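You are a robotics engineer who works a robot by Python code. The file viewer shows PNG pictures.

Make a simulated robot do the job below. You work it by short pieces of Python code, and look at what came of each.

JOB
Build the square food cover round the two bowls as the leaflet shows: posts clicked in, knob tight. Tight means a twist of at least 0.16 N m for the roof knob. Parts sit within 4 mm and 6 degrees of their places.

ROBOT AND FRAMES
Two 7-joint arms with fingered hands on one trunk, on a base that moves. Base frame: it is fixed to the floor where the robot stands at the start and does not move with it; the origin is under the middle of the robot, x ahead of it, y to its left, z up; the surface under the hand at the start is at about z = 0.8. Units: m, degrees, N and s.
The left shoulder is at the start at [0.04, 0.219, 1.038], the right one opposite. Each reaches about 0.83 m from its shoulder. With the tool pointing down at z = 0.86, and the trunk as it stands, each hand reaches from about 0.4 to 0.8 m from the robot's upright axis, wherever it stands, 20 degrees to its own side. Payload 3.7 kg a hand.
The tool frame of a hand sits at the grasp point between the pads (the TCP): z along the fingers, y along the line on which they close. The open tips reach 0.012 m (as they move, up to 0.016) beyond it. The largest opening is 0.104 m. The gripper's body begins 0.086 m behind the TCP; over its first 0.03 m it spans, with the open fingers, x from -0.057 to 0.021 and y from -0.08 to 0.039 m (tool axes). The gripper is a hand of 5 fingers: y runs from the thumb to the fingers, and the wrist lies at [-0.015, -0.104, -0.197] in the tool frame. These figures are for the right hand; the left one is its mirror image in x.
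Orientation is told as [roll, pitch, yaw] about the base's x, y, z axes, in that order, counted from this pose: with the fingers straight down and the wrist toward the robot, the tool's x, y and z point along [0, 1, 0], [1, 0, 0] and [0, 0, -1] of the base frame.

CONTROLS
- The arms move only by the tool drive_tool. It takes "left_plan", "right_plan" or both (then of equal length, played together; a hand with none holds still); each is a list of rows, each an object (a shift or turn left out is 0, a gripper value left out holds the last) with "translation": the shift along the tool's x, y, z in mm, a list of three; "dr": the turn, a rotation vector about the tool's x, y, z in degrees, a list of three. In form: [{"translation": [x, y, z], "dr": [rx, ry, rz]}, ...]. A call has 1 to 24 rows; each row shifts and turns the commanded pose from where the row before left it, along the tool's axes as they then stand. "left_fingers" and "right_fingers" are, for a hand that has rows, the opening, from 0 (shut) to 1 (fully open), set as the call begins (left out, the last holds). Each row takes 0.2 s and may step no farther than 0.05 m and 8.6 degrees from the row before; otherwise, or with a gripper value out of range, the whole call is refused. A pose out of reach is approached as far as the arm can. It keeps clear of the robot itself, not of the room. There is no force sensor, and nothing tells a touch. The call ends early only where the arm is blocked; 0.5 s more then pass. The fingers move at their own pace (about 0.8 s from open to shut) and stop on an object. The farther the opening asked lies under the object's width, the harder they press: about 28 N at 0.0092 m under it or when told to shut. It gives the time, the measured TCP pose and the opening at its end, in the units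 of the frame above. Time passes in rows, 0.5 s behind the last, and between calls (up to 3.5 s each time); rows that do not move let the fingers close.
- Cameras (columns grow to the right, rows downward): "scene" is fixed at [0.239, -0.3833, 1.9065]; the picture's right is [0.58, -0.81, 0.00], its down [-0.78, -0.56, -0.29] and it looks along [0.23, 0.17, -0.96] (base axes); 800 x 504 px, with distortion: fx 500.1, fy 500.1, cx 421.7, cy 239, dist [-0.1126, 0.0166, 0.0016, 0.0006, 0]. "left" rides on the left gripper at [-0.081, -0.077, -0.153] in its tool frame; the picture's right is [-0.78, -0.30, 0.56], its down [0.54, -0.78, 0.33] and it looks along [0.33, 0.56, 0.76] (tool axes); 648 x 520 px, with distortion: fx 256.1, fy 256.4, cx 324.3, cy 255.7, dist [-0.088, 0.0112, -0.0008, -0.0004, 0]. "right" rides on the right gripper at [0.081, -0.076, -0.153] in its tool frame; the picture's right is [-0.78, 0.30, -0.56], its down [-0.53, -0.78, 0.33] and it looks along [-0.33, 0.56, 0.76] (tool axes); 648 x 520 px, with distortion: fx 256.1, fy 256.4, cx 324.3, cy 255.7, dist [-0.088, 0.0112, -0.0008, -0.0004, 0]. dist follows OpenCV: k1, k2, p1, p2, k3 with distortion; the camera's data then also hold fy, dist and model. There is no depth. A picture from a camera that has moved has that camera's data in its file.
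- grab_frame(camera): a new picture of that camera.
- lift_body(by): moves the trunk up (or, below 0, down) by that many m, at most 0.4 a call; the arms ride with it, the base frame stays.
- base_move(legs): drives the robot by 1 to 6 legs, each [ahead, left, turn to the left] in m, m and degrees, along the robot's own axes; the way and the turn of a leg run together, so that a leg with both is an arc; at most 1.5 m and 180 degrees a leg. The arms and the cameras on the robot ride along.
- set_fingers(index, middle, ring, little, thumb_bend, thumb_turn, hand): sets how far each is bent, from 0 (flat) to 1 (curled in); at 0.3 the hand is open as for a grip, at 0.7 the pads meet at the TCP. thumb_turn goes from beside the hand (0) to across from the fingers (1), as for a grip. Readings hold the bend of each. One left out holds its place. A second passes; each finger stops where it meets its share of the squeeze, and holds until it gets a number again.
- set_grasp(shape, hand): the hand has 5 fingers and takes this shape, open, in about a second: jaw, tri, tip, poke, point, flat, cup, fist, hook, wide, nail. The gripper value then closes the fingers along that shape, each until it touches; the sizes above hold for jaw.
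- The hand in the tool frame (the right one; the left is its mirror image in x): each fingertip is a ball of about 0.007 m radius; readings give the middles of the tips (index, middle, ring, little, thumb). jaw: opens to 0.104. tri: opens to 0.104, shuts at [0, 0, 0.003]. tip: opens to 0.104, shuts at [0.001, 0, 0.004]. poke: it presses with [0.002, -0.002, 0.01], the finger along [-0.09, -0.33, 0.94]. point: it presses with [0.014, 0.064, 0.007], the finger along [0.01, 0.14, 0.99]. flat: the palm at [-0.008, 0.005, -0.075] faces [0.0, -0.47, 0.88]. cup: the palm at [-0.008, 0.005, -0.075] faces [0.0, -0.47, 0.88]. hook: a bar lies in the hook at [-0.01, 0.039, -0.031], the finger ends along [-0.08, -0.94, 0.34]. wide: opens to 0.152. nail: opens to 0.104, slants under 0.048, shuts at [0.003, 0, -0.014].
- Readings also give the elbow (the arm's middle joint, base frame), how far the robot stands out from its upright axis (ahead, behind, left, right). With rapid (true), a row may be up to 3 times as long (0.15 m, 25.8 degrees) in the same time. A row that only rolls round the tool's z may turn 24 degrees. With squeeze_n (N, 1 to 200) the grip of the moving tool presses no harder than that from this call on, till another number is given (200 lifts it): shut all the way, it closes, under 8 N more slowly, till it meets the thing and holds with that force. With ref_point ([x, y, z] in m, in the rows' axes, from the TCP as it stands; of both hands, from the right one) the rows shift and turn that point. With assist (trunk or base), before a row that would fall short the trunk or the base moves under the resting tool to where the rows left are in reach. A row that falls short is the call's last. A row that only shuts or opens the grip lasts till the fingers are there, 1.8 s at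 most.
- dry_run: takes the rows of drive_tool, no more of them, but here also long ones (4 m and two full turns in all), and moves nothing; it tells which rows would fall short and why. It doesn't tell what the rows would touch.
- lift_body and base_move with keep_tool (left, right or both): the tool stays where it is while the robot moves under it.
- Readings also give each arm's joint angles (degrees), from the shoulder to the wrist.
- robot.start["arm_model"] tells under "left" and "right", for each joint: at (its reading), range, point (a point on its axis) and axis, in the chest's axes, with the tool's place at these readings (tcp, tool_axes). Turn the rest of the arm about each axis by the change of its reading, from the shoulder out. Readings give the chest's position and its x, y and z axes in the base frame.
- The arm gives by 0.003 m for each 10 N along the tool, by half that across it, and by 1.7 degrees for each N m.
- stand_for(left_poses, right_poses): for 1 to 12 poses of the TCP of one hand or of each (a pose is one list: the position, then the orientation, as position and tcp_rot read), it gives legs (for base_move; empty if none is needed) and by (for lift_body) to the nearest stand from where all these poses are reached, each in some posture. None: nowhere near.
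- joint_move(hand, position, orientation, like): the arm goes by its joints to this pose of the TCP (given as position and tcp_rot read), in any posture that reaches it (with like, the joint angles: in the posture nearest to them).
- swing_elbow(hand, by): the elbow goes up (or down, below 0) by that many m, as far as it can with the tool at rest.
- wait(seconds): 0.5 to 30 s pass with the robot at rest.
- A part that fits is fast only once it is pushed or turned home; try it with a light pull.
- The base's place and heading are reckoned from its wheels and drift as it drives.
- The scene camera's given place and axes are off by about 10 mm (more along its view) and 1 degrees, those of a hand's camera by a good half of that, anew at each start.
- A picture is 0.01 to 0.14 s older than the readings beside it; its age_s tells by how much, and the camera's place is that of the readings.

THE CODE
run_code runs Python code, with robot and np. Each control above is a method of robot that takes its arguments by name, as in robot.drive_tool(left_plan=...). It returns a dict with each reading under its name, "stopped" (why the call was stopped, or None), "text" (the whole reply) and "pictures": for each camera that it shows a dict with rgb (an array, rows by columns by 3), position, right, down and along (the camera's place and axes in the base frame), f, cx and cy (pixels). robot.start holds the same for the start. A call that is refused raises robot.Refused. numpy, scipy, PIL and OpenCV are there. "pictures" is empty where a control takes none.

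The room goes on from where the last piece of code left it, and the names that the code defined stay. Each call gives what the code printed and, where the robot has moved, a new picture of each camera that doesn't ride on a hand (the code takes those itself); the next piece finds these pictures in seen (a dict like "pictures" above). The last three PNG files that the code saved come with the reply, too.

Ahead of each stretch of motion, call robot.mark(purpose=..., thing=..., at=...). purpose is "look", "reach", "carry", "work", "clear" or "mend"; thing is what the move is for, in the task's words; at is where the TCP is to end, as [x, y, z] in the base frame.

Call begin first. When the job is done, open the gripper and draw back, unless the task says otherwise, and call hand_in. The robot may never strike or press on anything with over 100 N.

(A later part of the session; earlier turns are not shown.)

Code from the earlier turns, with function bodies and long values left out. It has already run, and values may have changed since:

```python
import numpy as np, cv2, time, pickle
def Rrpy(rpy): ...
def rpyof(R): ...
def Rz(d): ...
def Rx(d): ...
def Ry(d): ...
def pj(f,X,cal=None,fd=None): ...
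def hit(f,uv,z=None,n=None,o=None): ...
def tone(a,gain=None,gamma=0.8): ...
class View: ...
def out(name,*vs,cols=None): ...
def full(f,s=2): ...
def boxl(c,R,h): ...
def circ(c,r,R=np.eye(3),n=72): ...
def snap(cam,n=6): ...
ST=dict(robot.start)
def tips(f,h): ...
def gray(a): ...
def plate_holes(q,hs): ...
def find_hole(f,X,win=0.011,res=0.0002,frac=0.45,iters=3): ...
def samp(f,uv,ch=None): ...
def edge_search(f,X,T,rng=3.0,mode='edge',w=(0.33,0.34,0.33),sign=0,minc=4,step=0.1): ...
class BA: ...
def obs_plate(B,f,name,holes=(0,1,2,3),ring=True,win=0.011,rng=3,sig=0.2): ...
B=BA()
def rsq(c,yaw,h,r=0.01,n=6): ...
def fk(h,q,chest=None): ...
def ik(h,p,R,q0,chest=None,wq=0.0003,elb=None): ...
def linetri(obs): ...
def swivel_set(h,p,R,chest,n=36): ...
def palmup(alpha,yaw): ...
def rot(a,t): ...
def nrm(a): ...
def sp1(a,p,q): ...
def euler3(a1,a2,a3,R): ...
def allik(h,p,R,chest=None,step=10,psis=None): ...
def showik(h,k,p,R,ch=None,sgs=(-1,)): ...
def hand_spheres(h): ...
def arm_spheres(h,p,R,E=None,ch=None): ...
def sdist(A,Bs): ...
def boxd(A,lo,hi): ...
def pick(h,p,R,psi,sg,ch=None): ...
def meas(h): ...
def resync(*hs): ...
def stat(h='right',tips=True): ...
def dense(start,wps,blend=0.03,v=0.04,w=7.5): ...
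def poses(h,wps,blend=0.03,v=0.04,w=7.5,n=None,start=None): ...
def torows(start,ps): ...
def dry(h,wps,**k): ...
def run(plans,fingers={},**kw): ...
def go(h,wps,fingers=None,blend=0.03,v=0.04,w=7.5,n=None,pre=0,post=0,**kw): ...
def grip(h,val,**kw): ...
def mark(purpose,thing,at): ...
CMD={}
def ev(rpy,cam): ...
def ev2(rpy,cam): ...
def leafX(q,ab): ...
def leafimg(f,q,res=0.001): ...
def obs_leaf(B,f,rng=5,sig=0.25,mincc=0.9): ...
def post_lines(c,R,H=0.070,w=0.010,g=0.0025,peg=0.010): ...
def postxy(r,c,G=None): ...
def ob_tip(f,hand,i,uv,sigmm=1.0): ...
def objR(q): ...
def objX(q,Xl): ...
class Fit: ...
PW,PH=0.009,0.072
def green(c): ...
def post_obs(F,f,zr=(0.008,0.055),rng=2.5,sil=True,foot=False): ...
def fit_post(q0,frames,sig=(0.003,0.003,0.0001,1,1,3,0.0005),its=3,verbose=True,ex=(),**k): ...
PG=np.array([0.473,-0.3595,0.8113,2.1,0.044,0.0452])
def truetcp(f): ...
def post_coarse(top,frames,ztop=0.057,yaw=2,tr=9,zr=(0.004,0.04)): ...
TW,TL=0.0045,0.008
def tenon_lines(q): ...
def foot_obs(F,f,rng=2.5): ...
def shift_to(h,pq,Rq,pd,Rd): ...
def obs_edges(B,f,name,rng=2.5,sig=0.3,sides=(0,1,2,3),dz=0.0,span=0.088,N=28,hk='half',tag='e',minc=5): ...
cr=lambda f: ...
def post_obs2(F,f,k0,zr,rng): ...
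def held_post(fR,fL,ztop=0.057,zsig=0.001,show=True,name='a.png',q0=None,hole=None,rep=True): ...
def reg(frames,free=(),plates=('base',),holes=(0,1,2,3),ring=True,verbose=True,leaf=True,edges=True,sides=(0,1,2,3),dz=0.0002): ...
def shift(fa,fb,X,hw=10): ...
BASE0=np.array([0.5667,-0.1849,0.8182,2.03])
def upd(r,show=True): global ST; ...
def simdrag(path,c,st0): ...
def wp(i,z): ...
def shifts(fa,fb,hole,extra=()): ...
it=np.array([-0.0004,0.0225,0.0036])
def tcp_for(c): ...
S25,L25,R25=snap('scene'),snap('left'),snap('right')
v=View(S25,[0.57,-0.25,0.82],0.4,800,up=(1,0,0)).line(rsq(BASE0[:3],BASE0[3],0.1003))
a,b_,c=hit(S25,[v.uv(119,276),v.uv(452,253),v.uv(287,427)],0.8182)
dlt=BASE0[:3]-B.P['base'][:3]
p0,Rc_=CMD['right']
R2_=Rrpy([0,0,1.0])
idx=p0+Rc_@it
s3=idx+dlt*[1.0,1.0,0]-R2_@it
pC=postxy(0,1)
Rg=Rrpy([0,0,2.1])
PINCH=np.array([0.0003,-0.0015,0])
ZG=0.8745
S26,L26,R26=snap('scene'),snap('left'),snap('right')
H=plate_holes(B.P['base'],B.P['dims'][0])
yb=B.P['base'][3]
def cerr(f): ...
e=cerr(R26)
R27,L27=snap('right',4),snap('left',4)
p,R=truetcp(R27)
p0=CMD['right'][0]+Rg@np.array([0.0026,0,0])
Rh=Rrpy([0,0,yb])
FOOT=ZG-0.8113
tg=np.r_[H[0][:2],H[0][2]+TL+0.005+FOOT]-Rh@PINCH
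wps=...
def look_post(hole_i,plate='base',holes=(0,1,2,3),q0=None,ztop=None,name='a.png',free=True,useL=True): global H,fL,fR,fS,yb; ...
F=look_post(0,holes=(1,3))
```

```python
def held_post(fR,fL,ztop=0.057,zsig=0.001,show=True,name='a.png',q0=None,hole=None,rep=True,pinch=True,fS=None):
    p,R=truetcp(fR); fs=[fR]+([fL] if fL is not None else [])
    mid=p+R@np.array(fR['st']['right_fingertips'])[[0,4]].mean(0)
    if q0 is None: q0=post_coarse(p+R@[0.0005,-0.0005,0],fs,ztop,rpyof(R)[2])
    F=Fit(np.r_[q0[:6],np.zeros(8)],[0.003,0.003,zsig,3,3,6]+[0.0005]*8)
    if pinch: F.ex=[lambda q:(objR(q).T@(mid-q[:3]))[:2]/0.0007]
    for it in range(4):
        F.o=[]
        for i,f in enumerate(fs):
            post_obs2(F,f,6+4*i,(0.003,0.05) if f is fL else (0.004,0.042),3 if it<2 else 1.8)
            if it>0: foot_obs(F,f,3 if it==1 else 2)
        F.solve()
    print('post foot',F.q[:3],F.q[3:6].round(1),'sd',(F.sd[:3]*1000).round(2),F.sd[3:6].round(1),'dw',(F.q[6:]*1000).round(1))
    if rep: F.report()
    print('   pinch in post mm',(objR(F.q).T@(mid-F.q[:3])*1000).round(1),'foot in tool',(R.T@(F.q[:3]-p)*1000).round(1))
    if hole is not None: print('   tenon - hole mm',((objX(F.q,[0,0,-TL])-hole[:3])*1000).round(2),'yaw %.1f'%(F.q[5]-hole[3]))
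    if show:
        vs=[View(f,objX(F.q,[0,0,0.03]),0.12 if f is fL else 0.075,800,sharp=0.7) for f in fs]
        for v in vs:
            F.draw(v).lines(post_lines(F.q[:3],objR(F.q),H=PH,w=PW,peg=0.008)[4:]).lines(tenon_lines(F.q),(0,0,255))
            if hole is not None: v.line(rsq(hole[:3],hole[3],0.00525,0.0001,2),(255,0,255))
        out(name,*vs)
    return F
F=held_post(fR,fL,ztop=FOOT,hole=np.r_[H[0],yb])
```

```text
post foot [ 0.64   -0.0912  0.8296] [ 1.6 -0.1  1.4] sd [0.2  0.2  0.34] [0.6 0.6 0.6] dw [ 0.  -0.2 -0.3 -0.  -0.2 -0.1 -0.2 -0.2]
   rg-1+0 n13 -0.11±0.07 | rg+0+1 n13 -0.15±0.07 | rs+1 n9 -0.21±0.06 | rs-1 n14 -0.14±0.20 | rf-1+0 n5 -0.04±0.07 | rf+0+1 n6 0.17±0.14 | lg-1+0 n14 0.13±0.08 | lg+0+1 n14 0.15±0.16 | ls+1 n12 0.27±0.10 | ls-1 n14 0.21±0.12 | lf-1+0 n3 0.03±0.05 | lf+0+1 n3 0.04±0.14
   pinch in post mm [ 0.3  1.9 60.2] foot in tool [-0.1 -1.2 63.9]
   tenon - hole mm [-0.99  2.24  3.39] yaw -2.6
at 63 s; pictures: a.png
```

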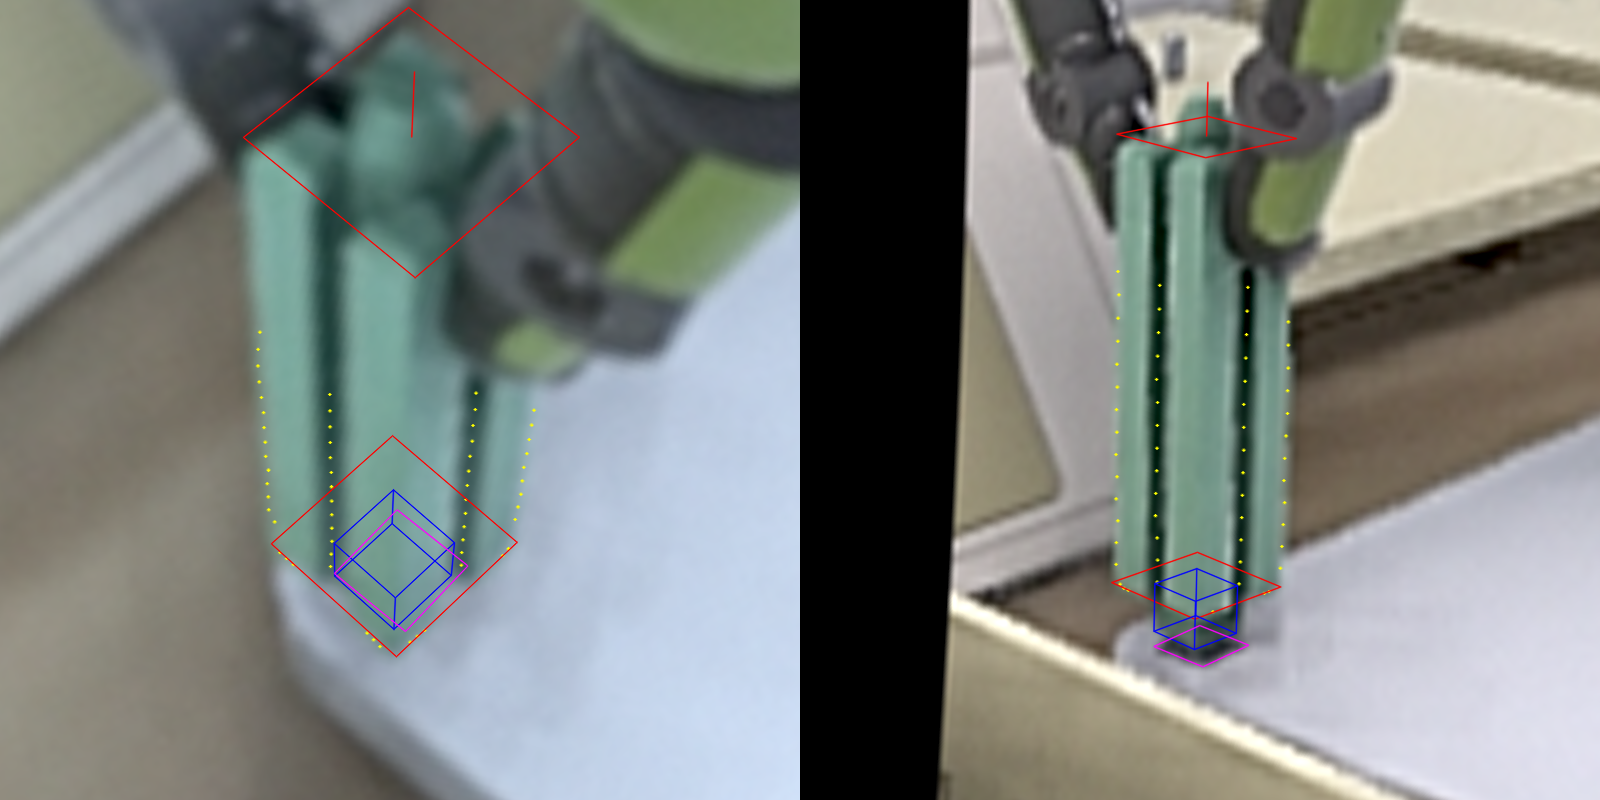

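```python
def align_post(F,hole,gap=0.002,kyaw=0.6,ktilt=0.7,k=1.0):
    q=F.q; tip=objX(q,[0,0,-TL]); Rq=objR(q)
    Rd=Rx(q[3]*(1-ktilt))@Ry(q[4]*(1-ktilt))@Rz(q[5]+kyaw*(yb-q[5]))
    goal=tip+(hole+[0,0,gap]-tip)*[k,k,1]
    return shift_to('right',tip,Rq,goal,Rd)
tp_,tR_=align_post(F,H[0],k=0.85)
go('right',[(tp_,tR_)],n=2); stat('right',False)
F=look_post(0,holes=(1,3),free=False); print('cmd err',cerr(fR)*1000)
```

```text
right t=64.3 [ 0.6422 -0.0924  0.8924] [-1.0, 0.1, 5.5] err mm [-1.3  1.4 -0.6] deg [ 0.13 -0.03 -0.13] gap 0.009 elb [0.3307, -0.2978, 0.9896] q [52, 24, -45, 90, 30, -83, 35] chest [0.0516, 0.0398, 1.1628]
68 scene [1, 3, ('ring', 26), ('e', 23)] fd None
70 right [1, ('ring', 36), ('e', 39), ('leaf', 16)] fd (array([-0.1,  0.9,  0.3]), array([-0.06, -0.02, -0.22]))
69 left [1, 3, ('ring', 32), ('e', 54)] fd (array([-0.1,  0. , -0.3]), array([0.04, 0.04, 0.05]))
post foot [ 0.6401 -0.0925  0.8284] [ 0.1 -0.3  3.2] sd [0.21 0.2  0.34] [0.6 0.6 0.6] dw [ 0.1 -0.2 -0.1 -0.3 -0.2 -0.1 -0.2 -0.2]
   rg-1+0 n13 -0.01±0.09 | rg+0+1 n13 0.01±0.15 | rs+1 n8 -0.01±0.07 | rs-1 n14 0.00±0.09 | rf-1+0 n5 -0.09±0.26 | rf+0+1 n6 0.16±0.10 | lg-1+0 n14 0.00±0.15 | lg+0+1 n14 0.01±0.13 | ls+1 n12 0.09±0.09 | ls-1 n14 0.05±0.08 | lf-1+0 n4 -0.15±0.27 | lf+0+1 n3 0.21±0.05
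   pinch in post mm [ 1.3  0.7 61.3] foot in tool [ 0.4 -2.  64.3]
   tenon - hole mm [-0.84  0.7   2.25] yaw -0.9
cmd err [-1.3366  2.2747 -0.2987]
at 64 s; pictures: scene, a.png
```

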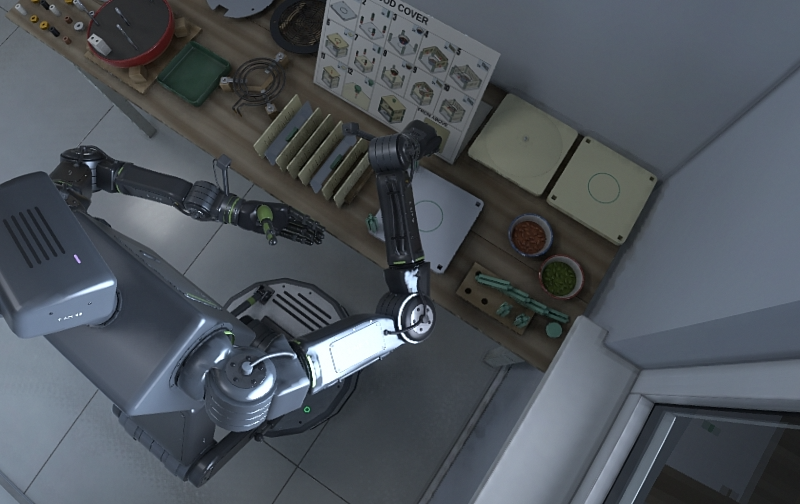

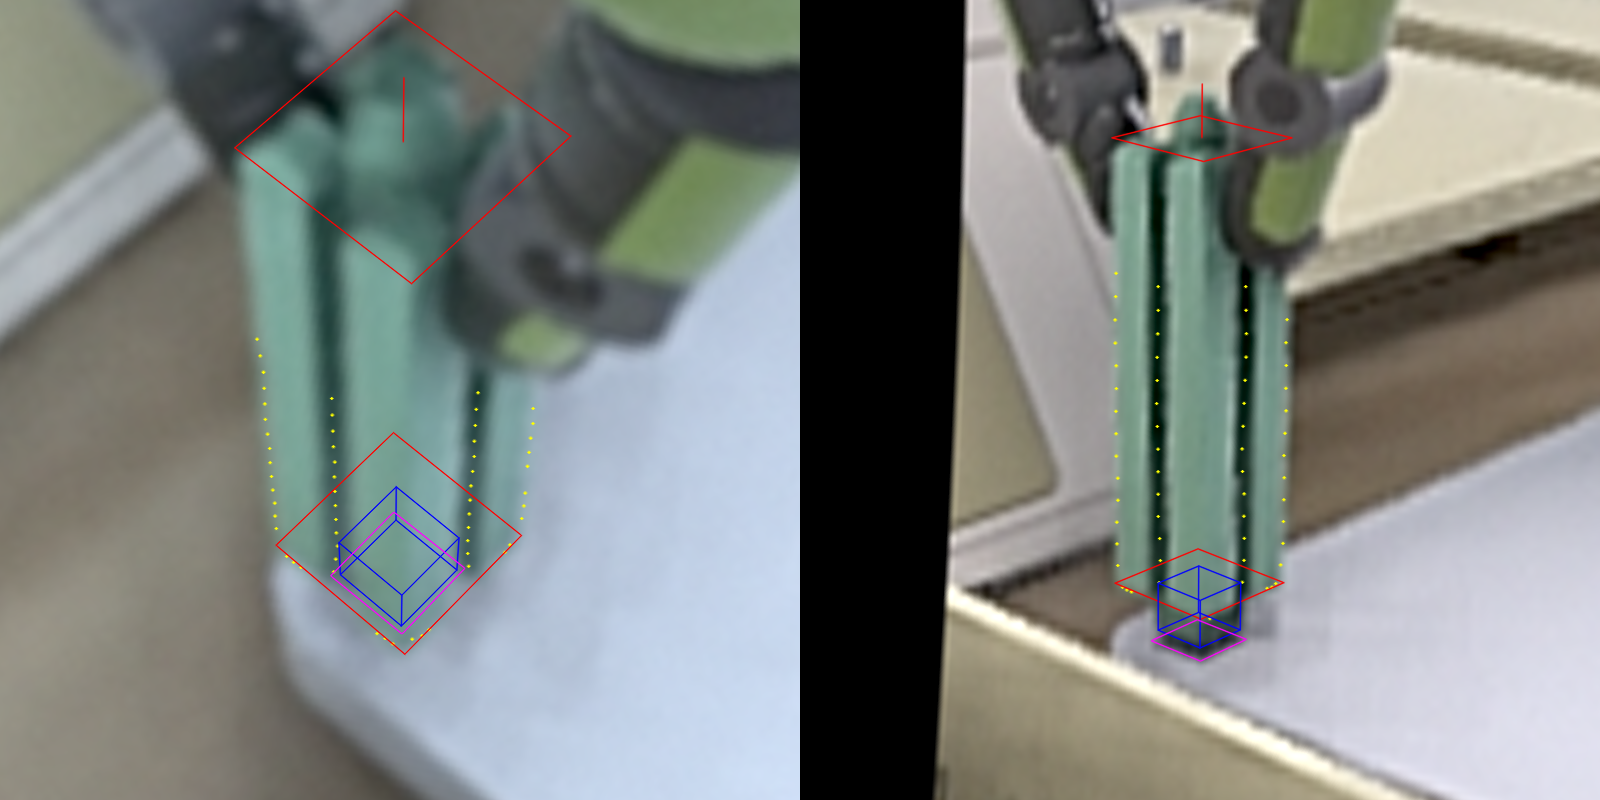

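```python
def insert_post(F,hole,over=0.005,k=0.85,what='post'):
    tip=objX(F.q,[0,0,-TL]); d=(hole-tip); p0,Rc_=CMD['right']
    p1=p0+[d[0]*k,d[1]*k,-0.0005]; zseat=p0[2]+d[2]-TL+0.001
    mark('work','click the %s into its hole'%what,[p1[0],p1[1],zseat])
    ps=[(p1,Rc_)]+[(np.r_[p1[:2],z],Rc_) for z in np.linspace(p1[2],zseat-over,6)[1:]]
    run({'right':ps}); stat()
def view_post(f,hole,size=0.11,N=700): 
    return View(f,hole+[0,0,0.035],size,N,sharp=0.7).lines(post_lines(hole,Rz(yb),H=PH,w=PW,peg=0.008)[4:])
insert_post(F,H[0],what='second post')
La,Ra=snap('left'),snap('right'); b=reg([La,Ra],holes=(1,3),verbose=False)
out('a.png',view_post(Ra,H[0],0.075),view_post(La,H[0]))
```

```text
right t=65.8 [ 0.6454 -0.094   0.88  ] [-1.0, 0.1, 5.5] err mm [1.2 0.4 1.2] deg [ 0.13 -0.03 -0.13] gap 0.0081 elb [0.329, -0.2971, 0.9882] q [51, 24, -45, 89, 29, -81, 35] chest [0.051, 0.0399, 1.1628]
   bend [0.65, 0.94, 0.96, 0.97, 0.66, 1.0] tips [[1.1, 11.1, 5.2], [-8.9, -4.2, -48.5], [-25.6, -6.5, -57.1], [-36.8, -7.7, -63.1], [-0.5, -13.1, 3.0]]
at 66 s; pictures: scene, a.png
```

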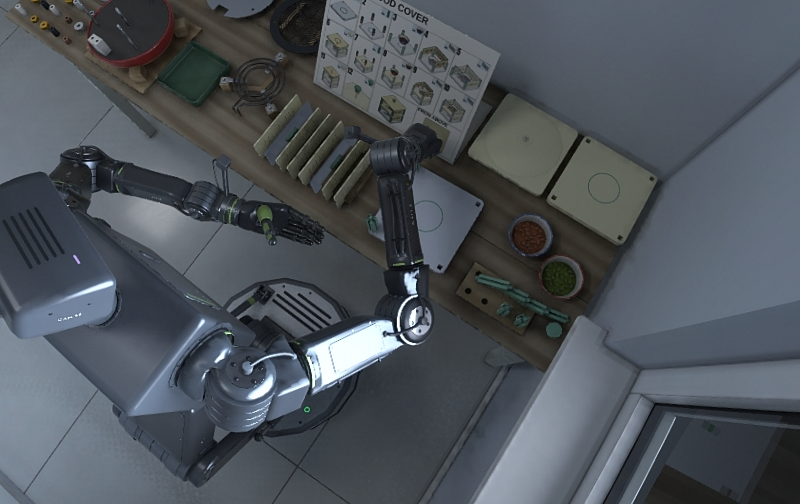

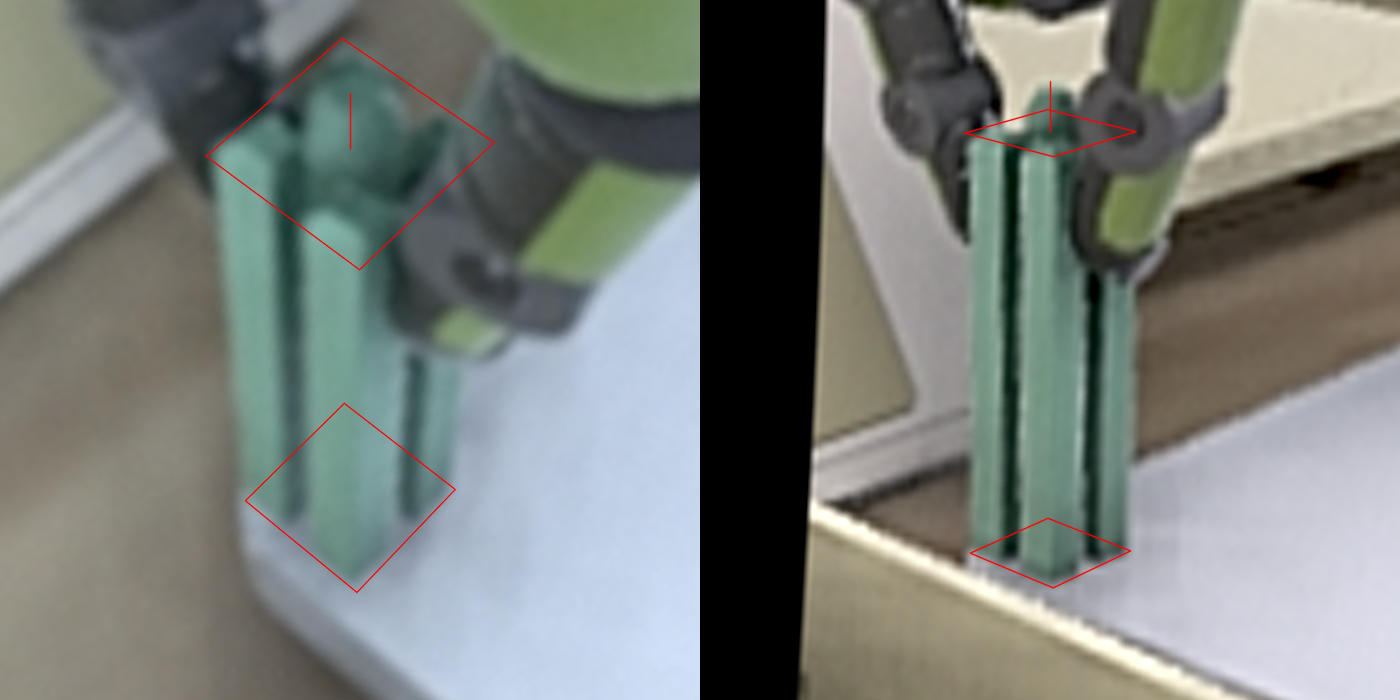

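```python
def dense_shift(fa,fb,X,hw=6):
    try: return shift(fa,fb,X,hw)[0]
    except Exception: return np.array([np.nan,np.nan])
def pull_test(La,hole,up=0.006,plate='base',refs=None):
    p0,Rc_=CMD['right']; go('right',[(p0+[0,0,up],Rc_)],n=2); stat('right',False)
    Lb=snap('left'); q=B.P[plate]
    upv=lambda X:(pj(La,np.array(X)+[0,0,0.001])-pj(La,X))[0]
    mm=lambda X,hw=6:(lambda s,u:round(float(s@u/(u@u)),1))(dense_shift(La,Lb,X,hw),upv(X))
    print('rise mm: post top',mm(hole+[0,0,0.073]),'foot',mm(hole+[0,0,0.003]),'holes',[mm(h) for h in H],'ring',mm(q[:3],16),'static',mm([0.48,-0.36,0.81],8),mm([0.76,-0.39,0.83],8))
    Lb['fd']=La['fd']+np.r_[La['pn']-Lb['pn'],0,0,0]
    out('a.png',*[View(f,hole+[0,0,0.02],0.11,700,sharp=0.7).line(rsq(q[:3],q[3],0.1003)) for f in(La,Lb)])
    return Lb
Lb=pull_test(La,H[0])
```

```text
right t=66.5 [ 0.6434 -0.0945  0.8836] [-1.0, 0.1, 5.5] err mm [-0.8 -0.1 -1.2] deg [ 0.13 -0.03 -0.13] gap 0.008 elb [0.3313, -0.2947, 0.9876] q [51, 24, -45, 90, 29, -82, 35] chest [0.0516, 0.0397, 1.1628]
rise mm: post top 3.5 foot 0.8 holes [0.5, 0.3, 0.2, 0.2] ring 0.1 static 0.2 0.4
at 67 s; pictures: scene, a.png
```

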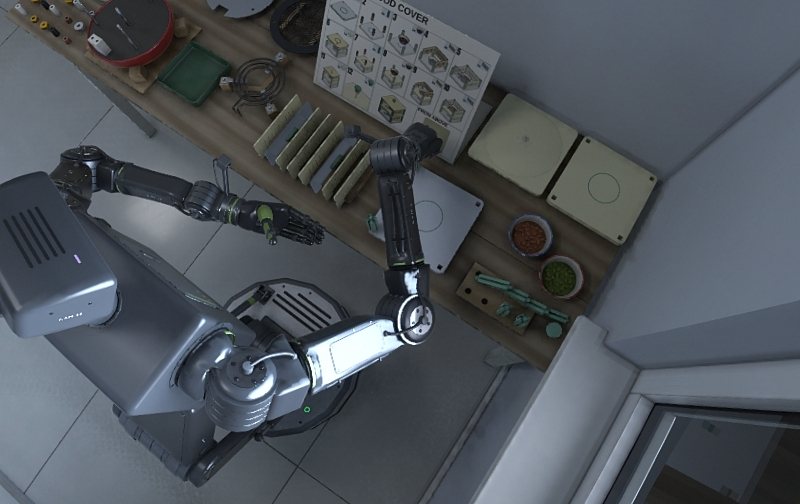

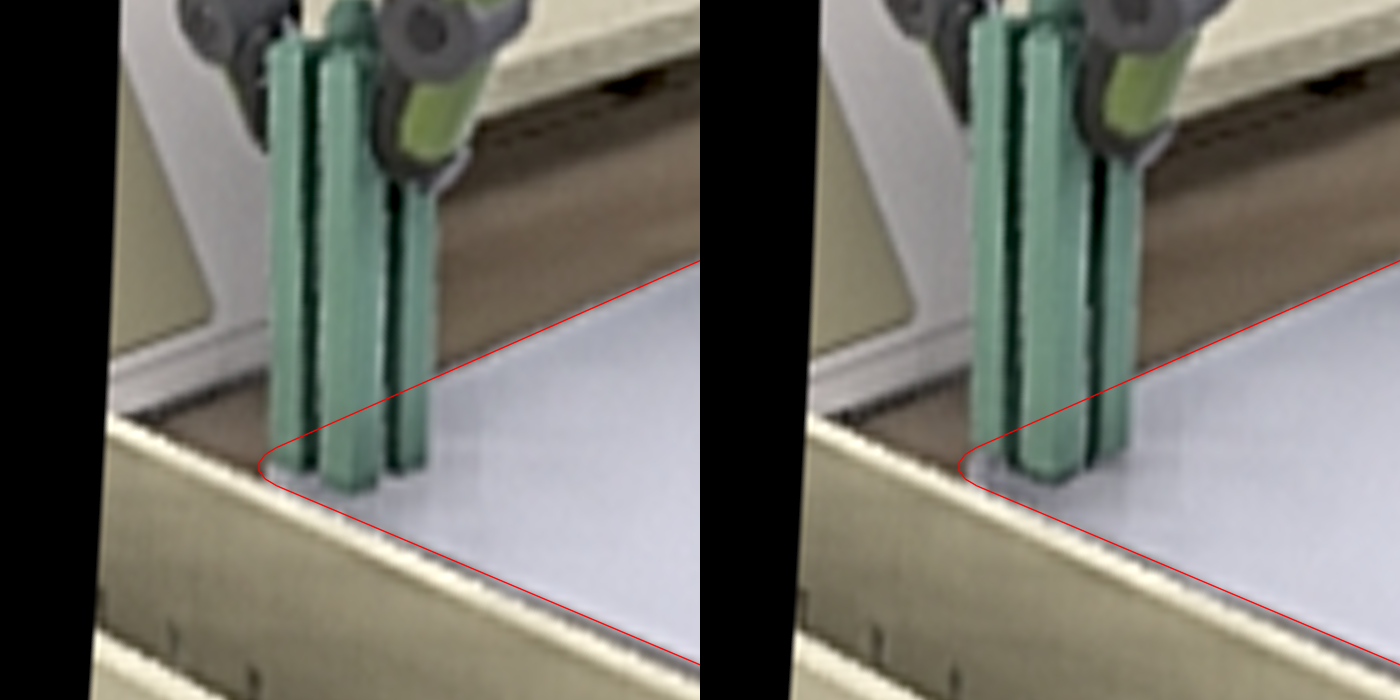

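```python
p0,Rc_=CMD['right']
go('right',[(p0+[0.0003,0,-0.0125],Rc_)],n=5,fingers=0.0,squeeze_n=5); stat()
La=snap('left'); b=reg([La],holes=(1,3),verbose=False)
out('b.png',view_post(La,H[0]))
```

```text
right t=68.0 [ 0.6446 -0.0934  0.8774] [-1.0, 0.0, 5.5] err mm [0.1 1.  5.1] deg [ 0.14 -0.13 -0.13] gap 0.0095 elb [0.3279, -0.2959, 0.9844] q [50, 24, -45, 89, 28, -81, 35] chest [0.0518, 0.04, 1.163]
   bend [0.67, 0.98, 0.99, 1.0, 0.66, 1.0] tips [[1.3, 10.3, 4.2], [-8.9, -3.3, -54.1], [-24.7, -5.8, -61.5], [-36.1, -6.8, -67.5], [-0.5, -12.6, 2.8]]
at 68 s; pictures: scene, b.png
```

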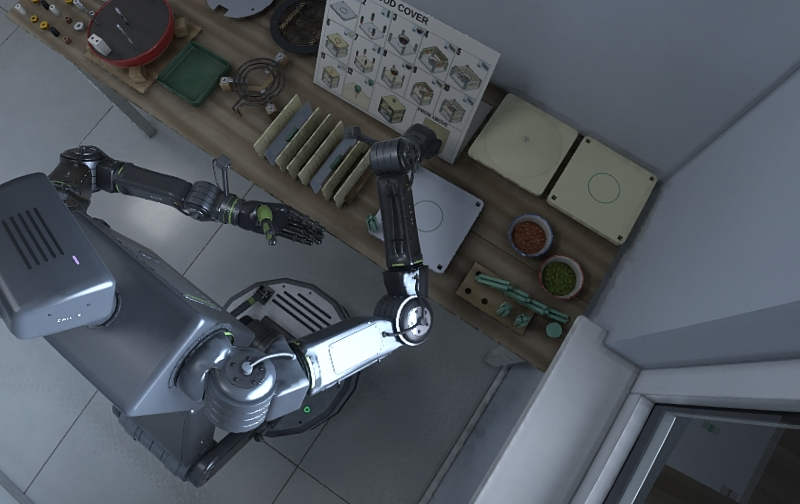

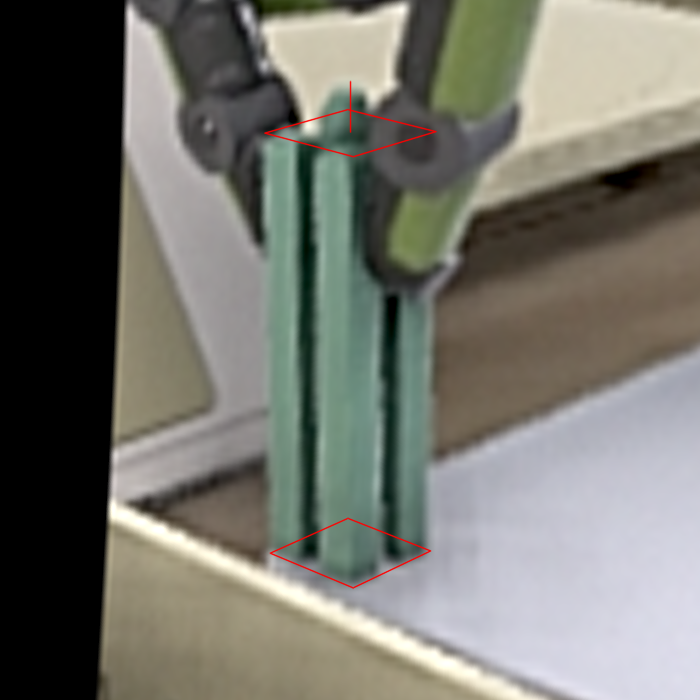

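```python
Lb=pull_test(La,H[0],up=0.0105)
```

```text
right t=68.9 [ 0.6447 -0.0934  0.8797] [-1.2, 0.2, 5.5] err mm [ 0.2  1.  -3.1] deg [-0.08  0.05 -0.13] gap 0.0078 elb [0.3246, -0.2984, 0.9885] q [52, 24, -46, 90, 29, -81, 36] chest [0.0532, 0.0392, 1.162]
rise mm: post top 2.7 foot 2.2 holes [2.0, 1.0, 1.2, -0.1] ring 1.2 static 0.1 0.3
at 69 s; pictures: scene, a.png
```

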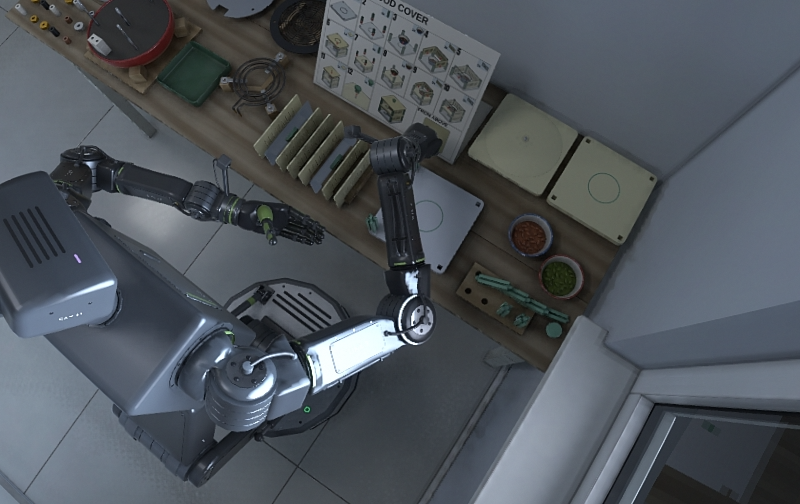

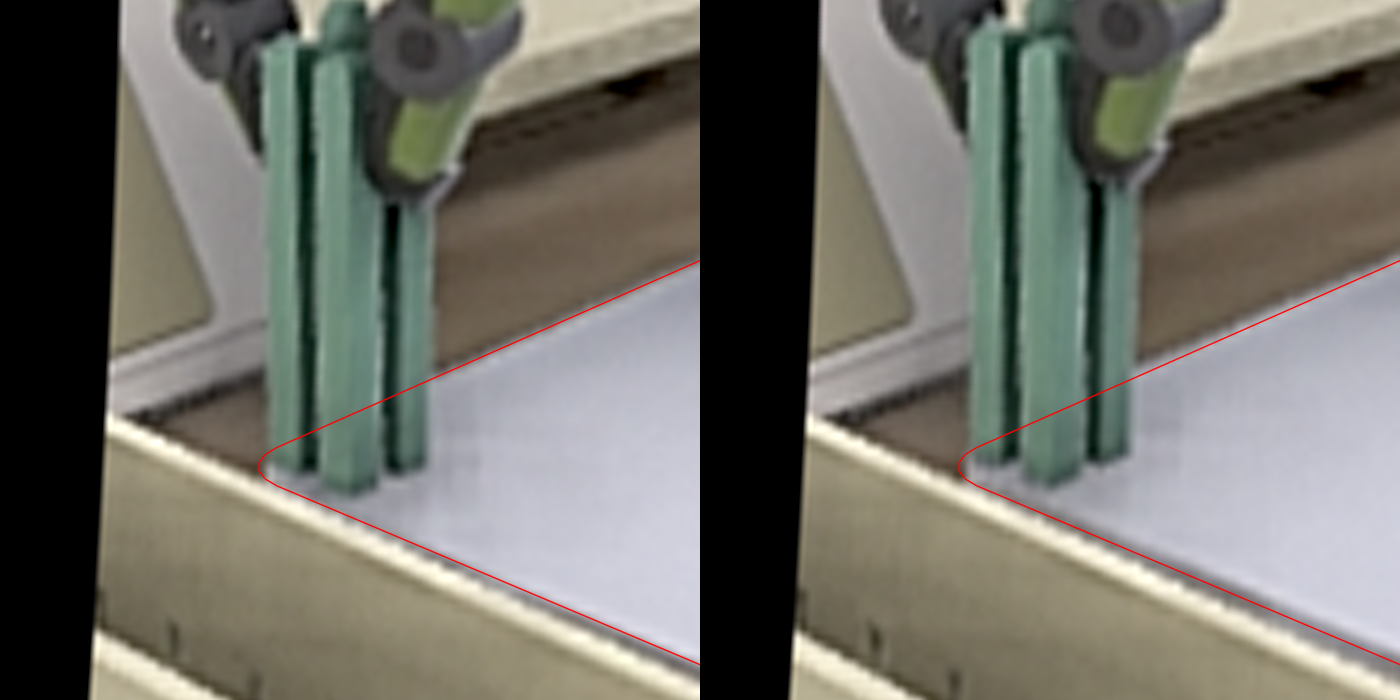

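```python
def release_post(hole,down=0.007,more=0.0025,what='post',plate='base',holes=(1,3),op=0.3):
    global H,yb
    p0,Rc_=CMD['right']
    mark('clear',what,p0+[0,0,0.04])
    go('right',[(p0+[0,0,-down],Rc_)],n=2); stat('right',False)
    go('right',[(p0+[0,0,-down-more],Rc_)],n=2,fingers=op); stat()
    fS,fL,fR=snap('scene',4),snap('left'),snap('right')
    old=B.P[plate].copy(); b=reg([fS,fR,fL],free=(plate,),plates=(plate,),holes=holes,verbose=False)
    print('plate',B.P[plate],'moved',((B.P[plate]-old)*[1000,1000,1000,1]).round(1))
    H=plate_holes(B.P[plate],B.P['dims'][0]); yb=B.P[plate][3]; hole=H[np.argmin(np.linalg.norm(H-hole,axis=1))]
    p,R=truetcp(fR); T=p+np.array(ST['right_fingertips'])[[0,4]]@R.T
    print('tips from post axis mm',(np.linalg.norm((T-hole)[:,:2],axis=1)*1000).round(1))
    out('a.png',view_post(fR,hole,0.08),view_post(fL,hole))
release_post(H[0],what='second post')
```

```text
right t=69.7 [ 0.6447 -0.0921  0.878 ] [-1.1, 0.0, 5.5] err mm [0.2 2.3 2.2] deg [ 0.04 -0.14 -0.13] gap 0.0082 elb [0.3324, -0.2986, 0.9868] q [51, 24, -46, 89, 29, -81, 36] chest [0.0524, 0.0389, 1.1616]
right t=70.6 [ 0.6443 -0.0942  0.8735] [-1.1, 0.3, 5.6] err mm [-0.2  0.2  0.2] deg [ 0.01  0.16 -0.03] gap 0.029 elb [0.3277, -0.2988, 0.99] q [51, 24, -46, 89, 29, -80, 36] chest [0.053, 0.0399, 1.1623]
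   bend [0.57, 0.97, 0.98, 0.99, 0.58, 1.0] tips [[0.5, 22.5, 4.0], [-8.2, -4.1, -53.9], [-24.0, -7.0, -60.0], [-37.1, -6.4, -65.9], [0.1, -25.0, 2.5]]
plate [ 0.5607 -0.1864  0.8182  3.8748] moved [ 0.3 -0.3 -0.  -0.2]
tips from post axis mm [25.6 21.9]
at 71 s; pictures: scene, a.png
```

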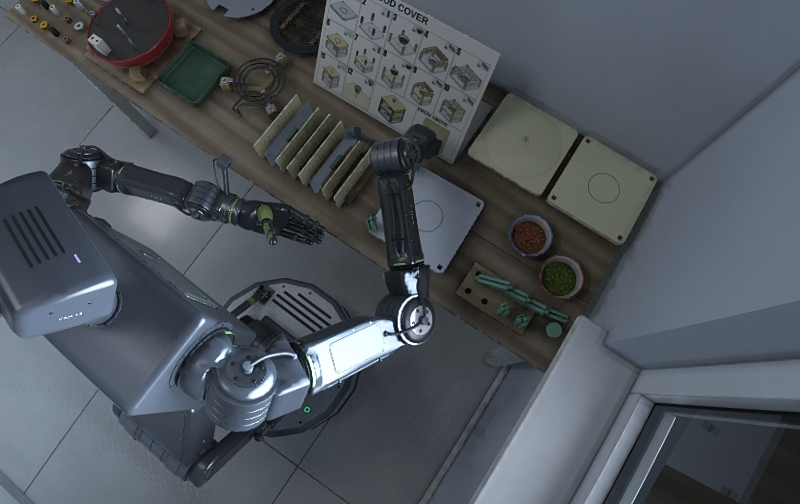

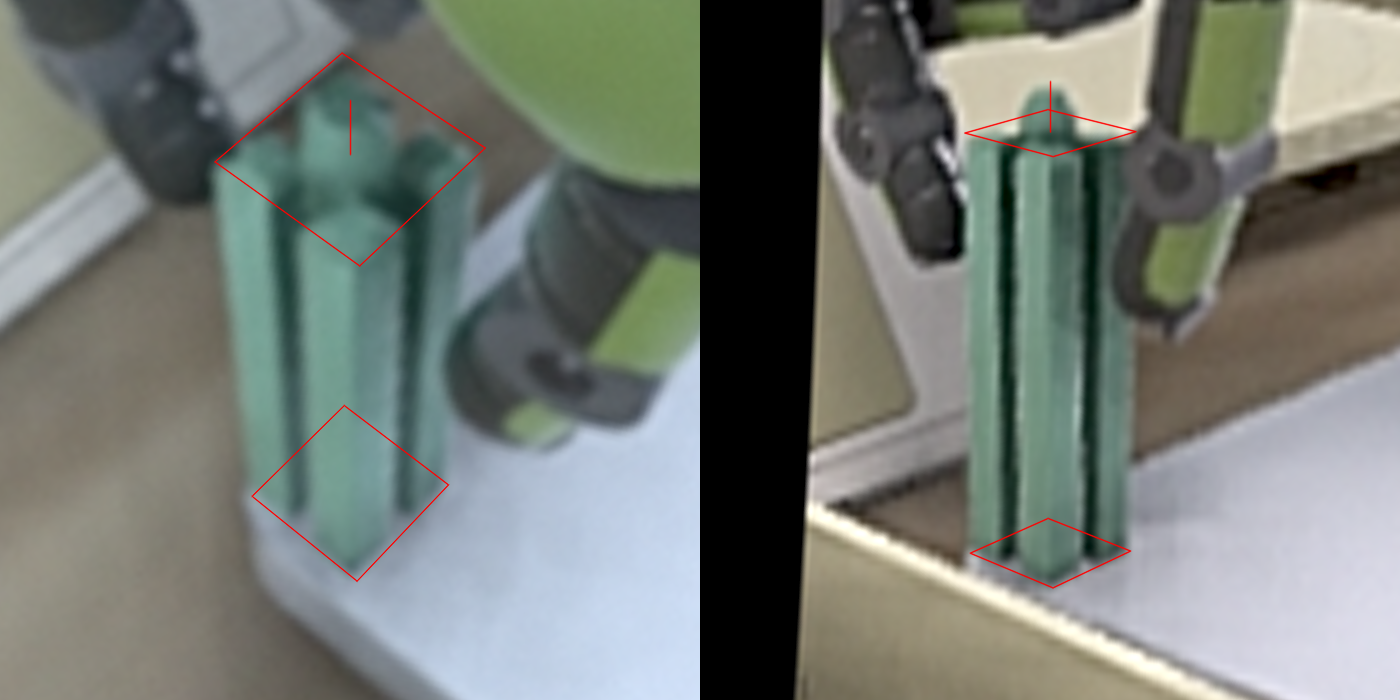

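```python
PG[:2]+=[0.0005,0]
def to_rack_post(col,what):
    pP=postxy(0,col); tg=np.r_[pP[:2],ZG]-Rg@PINCH
    p0,Rc_=CMD['right']; mark('reach',what,tg)
    go('right',[(p0+[0,0,0.052],Rc_,0.022),(tg+[0.005,0.03,0.06],Rg,0.045),(tg+[0,0,0.03],Rg,0.02)],blend=[0.012,0.025],fingers=0.28)
    go('right',[(tg,Rg)],v=0.012); stat()
    fR,fL=snap('right'),snap('left'); b=reg([fR,fL],holes=(3,),verbose=False)
    F=fit_post(np.r_[pP,0,0,2],[fR,fL],sig=(0.001,0.001,0.0001,0.2,0.2,1,0.0003),zr=(0.008,0.045)); print(pP)
    p,R=truetcp(fR); d=R.T@(objX(F.q,[0,0,0.06])-p); print('post in tool',(d*1000).round(1),'cmd err',(cerr(fR)*1000).round(1))
    out('a.png',F.draw(View(fR,pP+[0,0,0.05],0.08,700,sharp=0.7)).ball(tips(fR,'right')[[0,4]]),View(fL,pP+[0,0,0.05],0.12,700,sharp=0.7))
    return d
d=to_rack_post(2,'third post')
```

```text
right t=76.1 [ 0.4757 -0.4469  0.8749] [0.1, 0.0, 2.1] err mm [-2.5  0.8  0.4] deg [ 0.1  0.  -0. ] gap 0.0301 elb [0.1045, -0.4954, 1.1907] q [5, 97, -28, 103, 81, -30, 16] chest [0.0514, 0.0371, 1.1607]
   bend [0.58, 0.93, 0.95, 0.96, 0.58, 1.0] tips [[0.5, 22.5, 4.0], [-8.1, -4.0, -46.6], [-25.7, -6.8, -55.0], [-36.6, -8.0, -62.2], [-0.7, -23.4, 3.0]]
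post [ 0.4767 -0.4464  0.8113] [ 0.  -0.   2.1] dw -0.16 sd [0.24 0.25 0.1 ] [0.2 0.2 0.7]
   rg-1+0 n14 -0.11±0.05 | rg+0+1 n14 0.09±0.08 | rs+1 n2 0.11±0.10 | rs-1 n14 0.03±0.17 | lg+0+1 n14 0.10±0.07 | ls+1 n10 -0.09±0.58
[ 0.4767 -0.4474  0.8113]
post in tool [1.  2.1 3.2] cmd err [-3.6  0.2  0. ]
at 76 s; pictures: scene, a.png
```

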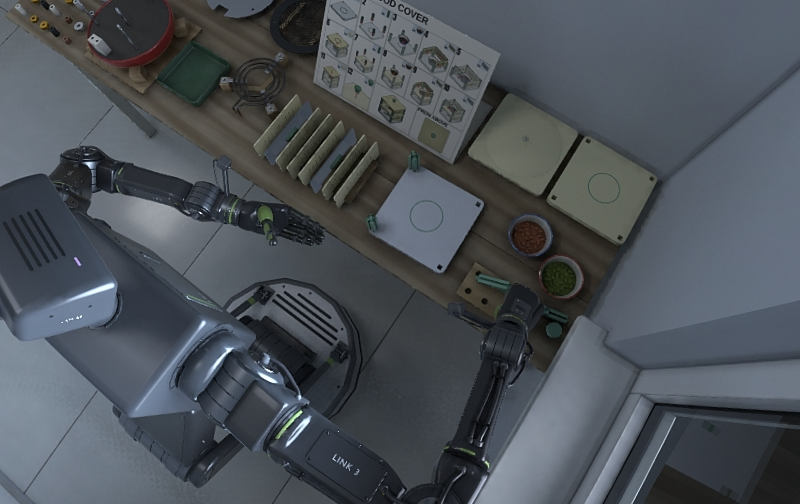

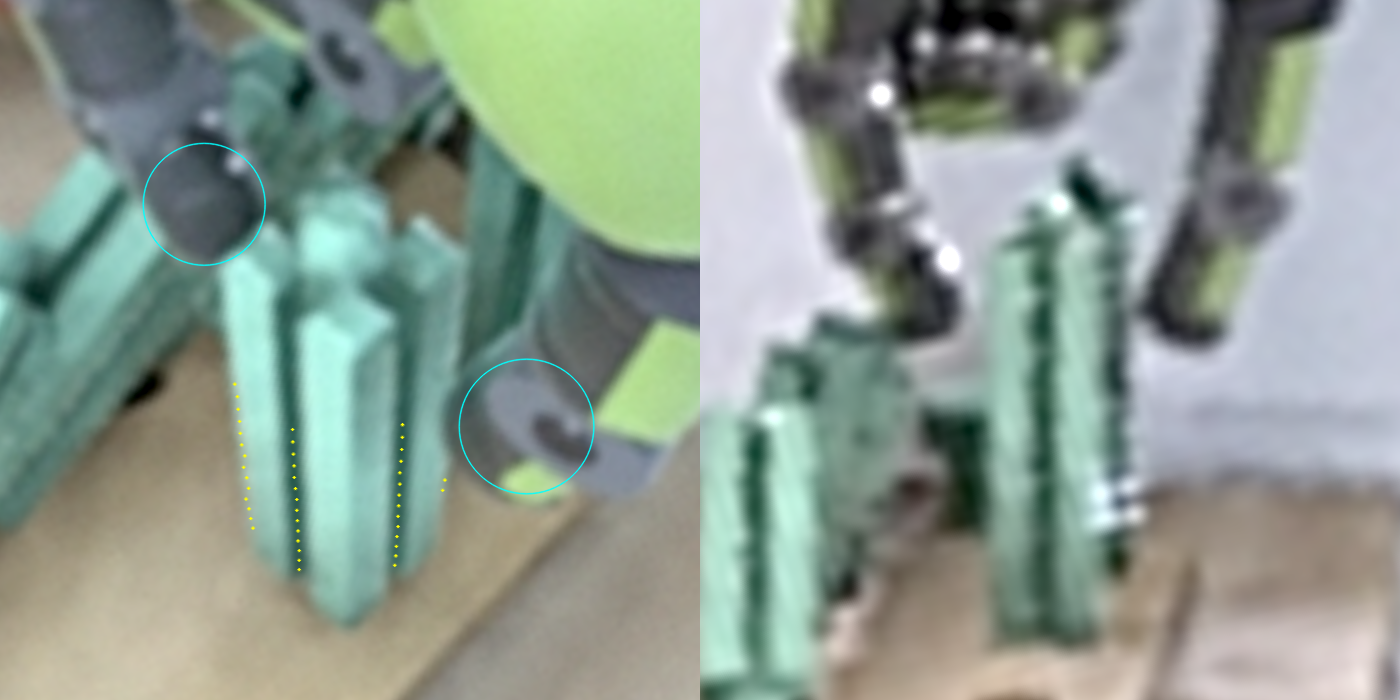

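```python
def take_and_carry(d,hi,what,via,holes):
    p0=CMD['right'][0]+Rg@np.r_[(d[:2]-[0.0003,-0.001])*0.85,0]
    if np.linalg.norm(p0-CMD['right'][0])>0.0008: go('right',[(p0,Rg)],n=1)
    else: p0=CMD['right'][0]
    grip('right',0.125,squeeze_n=5); stat()
    Rh=Rrpy([0,0,yb+0.8]); tg=np.r_[H[hi][:2],H[hi][2]+TL+0.004+FOOT]-Rh@PINCH
    mark('carry',what,tg)
    wps=[(p0+[0,0,0.018],Rg,0.010),(p0+[0,0.004,0.07],Rg,0.025)]+[(np.array(x),Rg,0.04) for x in via]+[(tg+[0,-0.006,0.025],Rh,0.04),(tg,Rh,0.012)]
    go('right',wps,blend=[0.005,0.025]+[0.03]*len(via)+[0.015],post=1); stat()
    F=look_post(hi,holes=holes); print('cmd err',cerr(fR)*1000); return F
F=take_and_carry(d,1,'third post to the far right hole',[[0.56,-0.34,0.945]],(3,))
```

```text
right t=77.9 [ 0.4804 -0.4466  0.8736] [0.1, 0.0, 2.1] err mm [-0.4  0.4 -0.9] deg [ 0.1  0.  -0. ] gap 0.0136 elb [0.1029, -0.4985, 1.1857] q [5, 96, -27, 103, 80, -31, 16] chest [0.0515, 0.0371, 1.1607]
   bend [0.67, 0.96, 0.98, 0.99, 0.63, 1.0] tips [[1.6, 10.2, 4.6], [-8.3, -3.3, -52.4], [-24.6, -7.4, -59.2], [-36.4, -7.5, -64.7], [-0.2, -15.3, 2.0]]
right t=81.6 [ 0.6533 -0.2668  0.8946] [0.0, -0.1, 4.4] err mm [-1.6  0.6  1.2] deg [ 0.01 -0.1  -0.27] gap 0.009 elb [0.2831, -0.3789, 1.0089] q [48, 41, -34, 85, 44, -74, 18] chest [0.0509, 0.0378, 1.1596]
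   bend [0.65, 0.94, 0.96, 0.97, 0.65, 1.0] tips [[0.2, 10.8, 5.6], [-8.3, -2.9, -48.8], [-25.6, -7.5, -55.6], [-35.9, -7.8, -62.9], [0.0, -15.8, 3.2]]
81 scene [3, ('ring', 36), ('e', 21)] fd None
83 right [('ring', 36), ('e', 49), ('leaf', 2)] fd (array([-1.4,  0.9, -0.6]), array([ 0.03, -0.05, -0.07]))
82 left [3, ('ring', 33), ('e', 64)] fd (array([-0.1,  0.7, -1.1]), array([0.09, 0.05, 0.08]))
base [ 0.5609 -0.1863  0.8181  3.8444]
post foot [ 0.6488 -0.2676  0.8306] [-2.4  1.   0.8] sd [0.21 0.22 0.52] [0.5 0.5 0.6] dw [ 0.  -0.4 -0.1 -0.2 -0.3 -0.1  0.1  0. ]
   rg-1+0 n13 -0.09±0.28 | rg+0+1 n13 -0.01±0.07 | rs+1 n8 0.03±0.11 | rs-1 n14 0.03±0.24 | rf-1+0 n6 -0.08±0.07 | rf+0+1 n6 0.08±0.17 | lg-1+0 n12 -0.01±0.09 | lg+0+1 n14 0.09±0.17 | ls+1 n8 0.09±0.04 | ls-1 n14 0.00±0.14 | lf+0+1 n3 0.22±0.14
   pinch in post mm [-0.4 -0.8 59.1] foot in tool [-1.6 -3.4 63.5]
   tenon - hole mm [-4.83 -0.78  4.45] yaw -3.1
cmd err [-3.0103  1.5628  0.6904]
at 82 s; pictures: scene, a.png
```

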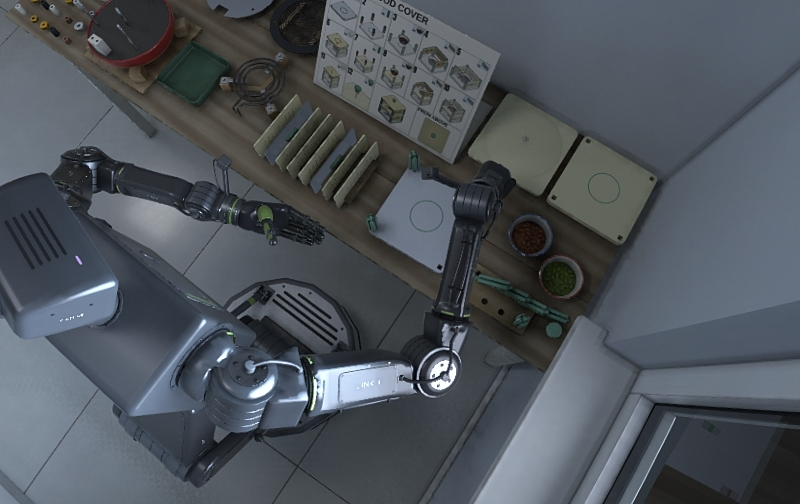

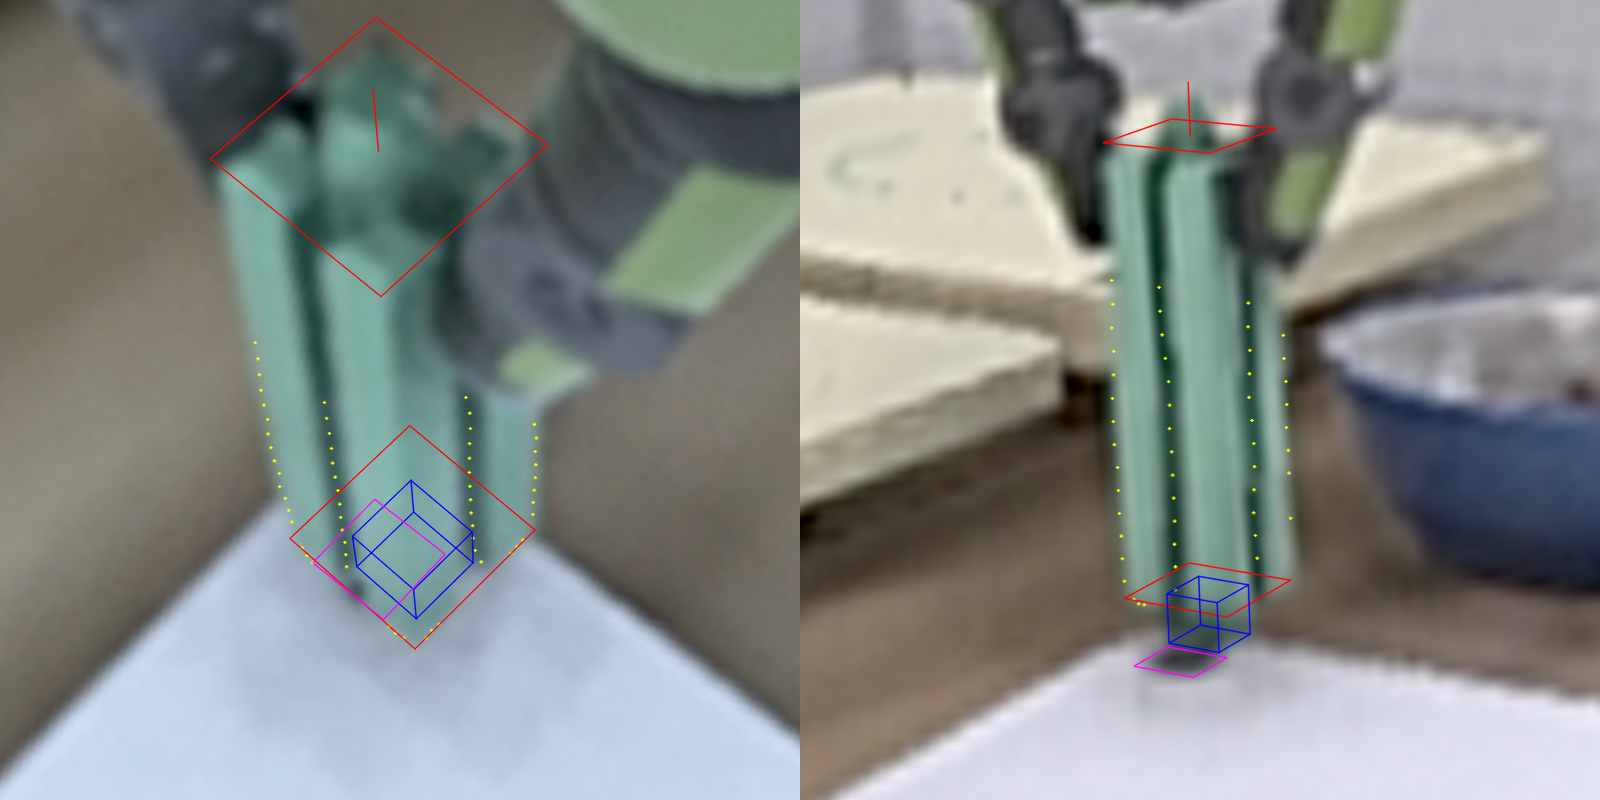

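```python
tp_,tR_=align_post(F,H[1],k=0.9)
go('right',[(tp_,tR_)],n=2); stat('right',False)
F=look_post(1,holes=(3,),free=False); print('cmd err',cerr(fR)*1000)
```

```text
right t=82.5 [ 0.6577 -0.2673  0.8924] [1.6, -0.6, 6.1] err mm [-0.8  1.4  1.4] deg [-0.07  0.18 -0.41] gap 0.009 elb [0.2829, -0.3793, 1.0066] q [48, 41, -33, 83, 47, -71, 15] chest [0.051, 0.0377, 1.1596]
84 scene [3, ('ring', 36), ('e', 22)] fd None
86 right [('ring', 36), ('e', 47), ('leaf', 3)] fd (array([-0.9,  0.8, -0.5]), array([ 0.03, -0.03, -0.05]))
85 left [3, ('ring', 33), ('e', 65)] fd (array([-0.1,  0.6, -1.1]), array([0.1 , 0.04, 0.07]))
post foot [ 0.6537 -0.2673  0.8276] [-0.3  0.6  2.8] sd [0.24 0.22 0.59] [0.5 0.5 0.7] dw [-0.  -0.3 -0.1 -0.2 -0.1 -0.2 -0.1 -0.1]
   rg-1+0 n13 0.01±0.15 | rg+0+1 n13 0.01±0.09 | rs+1 n7 0.01±0.16 | rs-1 n14 0.01±0.15 | rf-1+0 n6 -0.06±0.06 | rf+0+1 n6 0.17±0.16 | lg-1+0 n8 -0.11±0.08 | lg+0+1 n14 0.00±0.10 | ls+1 n1 -0.10±0.00 | ls-1 n14 0.09±0.16 | lf+0+1 n2 0.18±0.10
   pinch in post mm [ 0.1  0.4 59.8] foot in tool [-2.3 -3.9 64.2]
   tenon - hole mm [ 0.15 -0.15  1.49] yaw -1.1
cmd err [-1.6232  2.1324  0.9096]
at 82 s; pictures: scene, a.png
```

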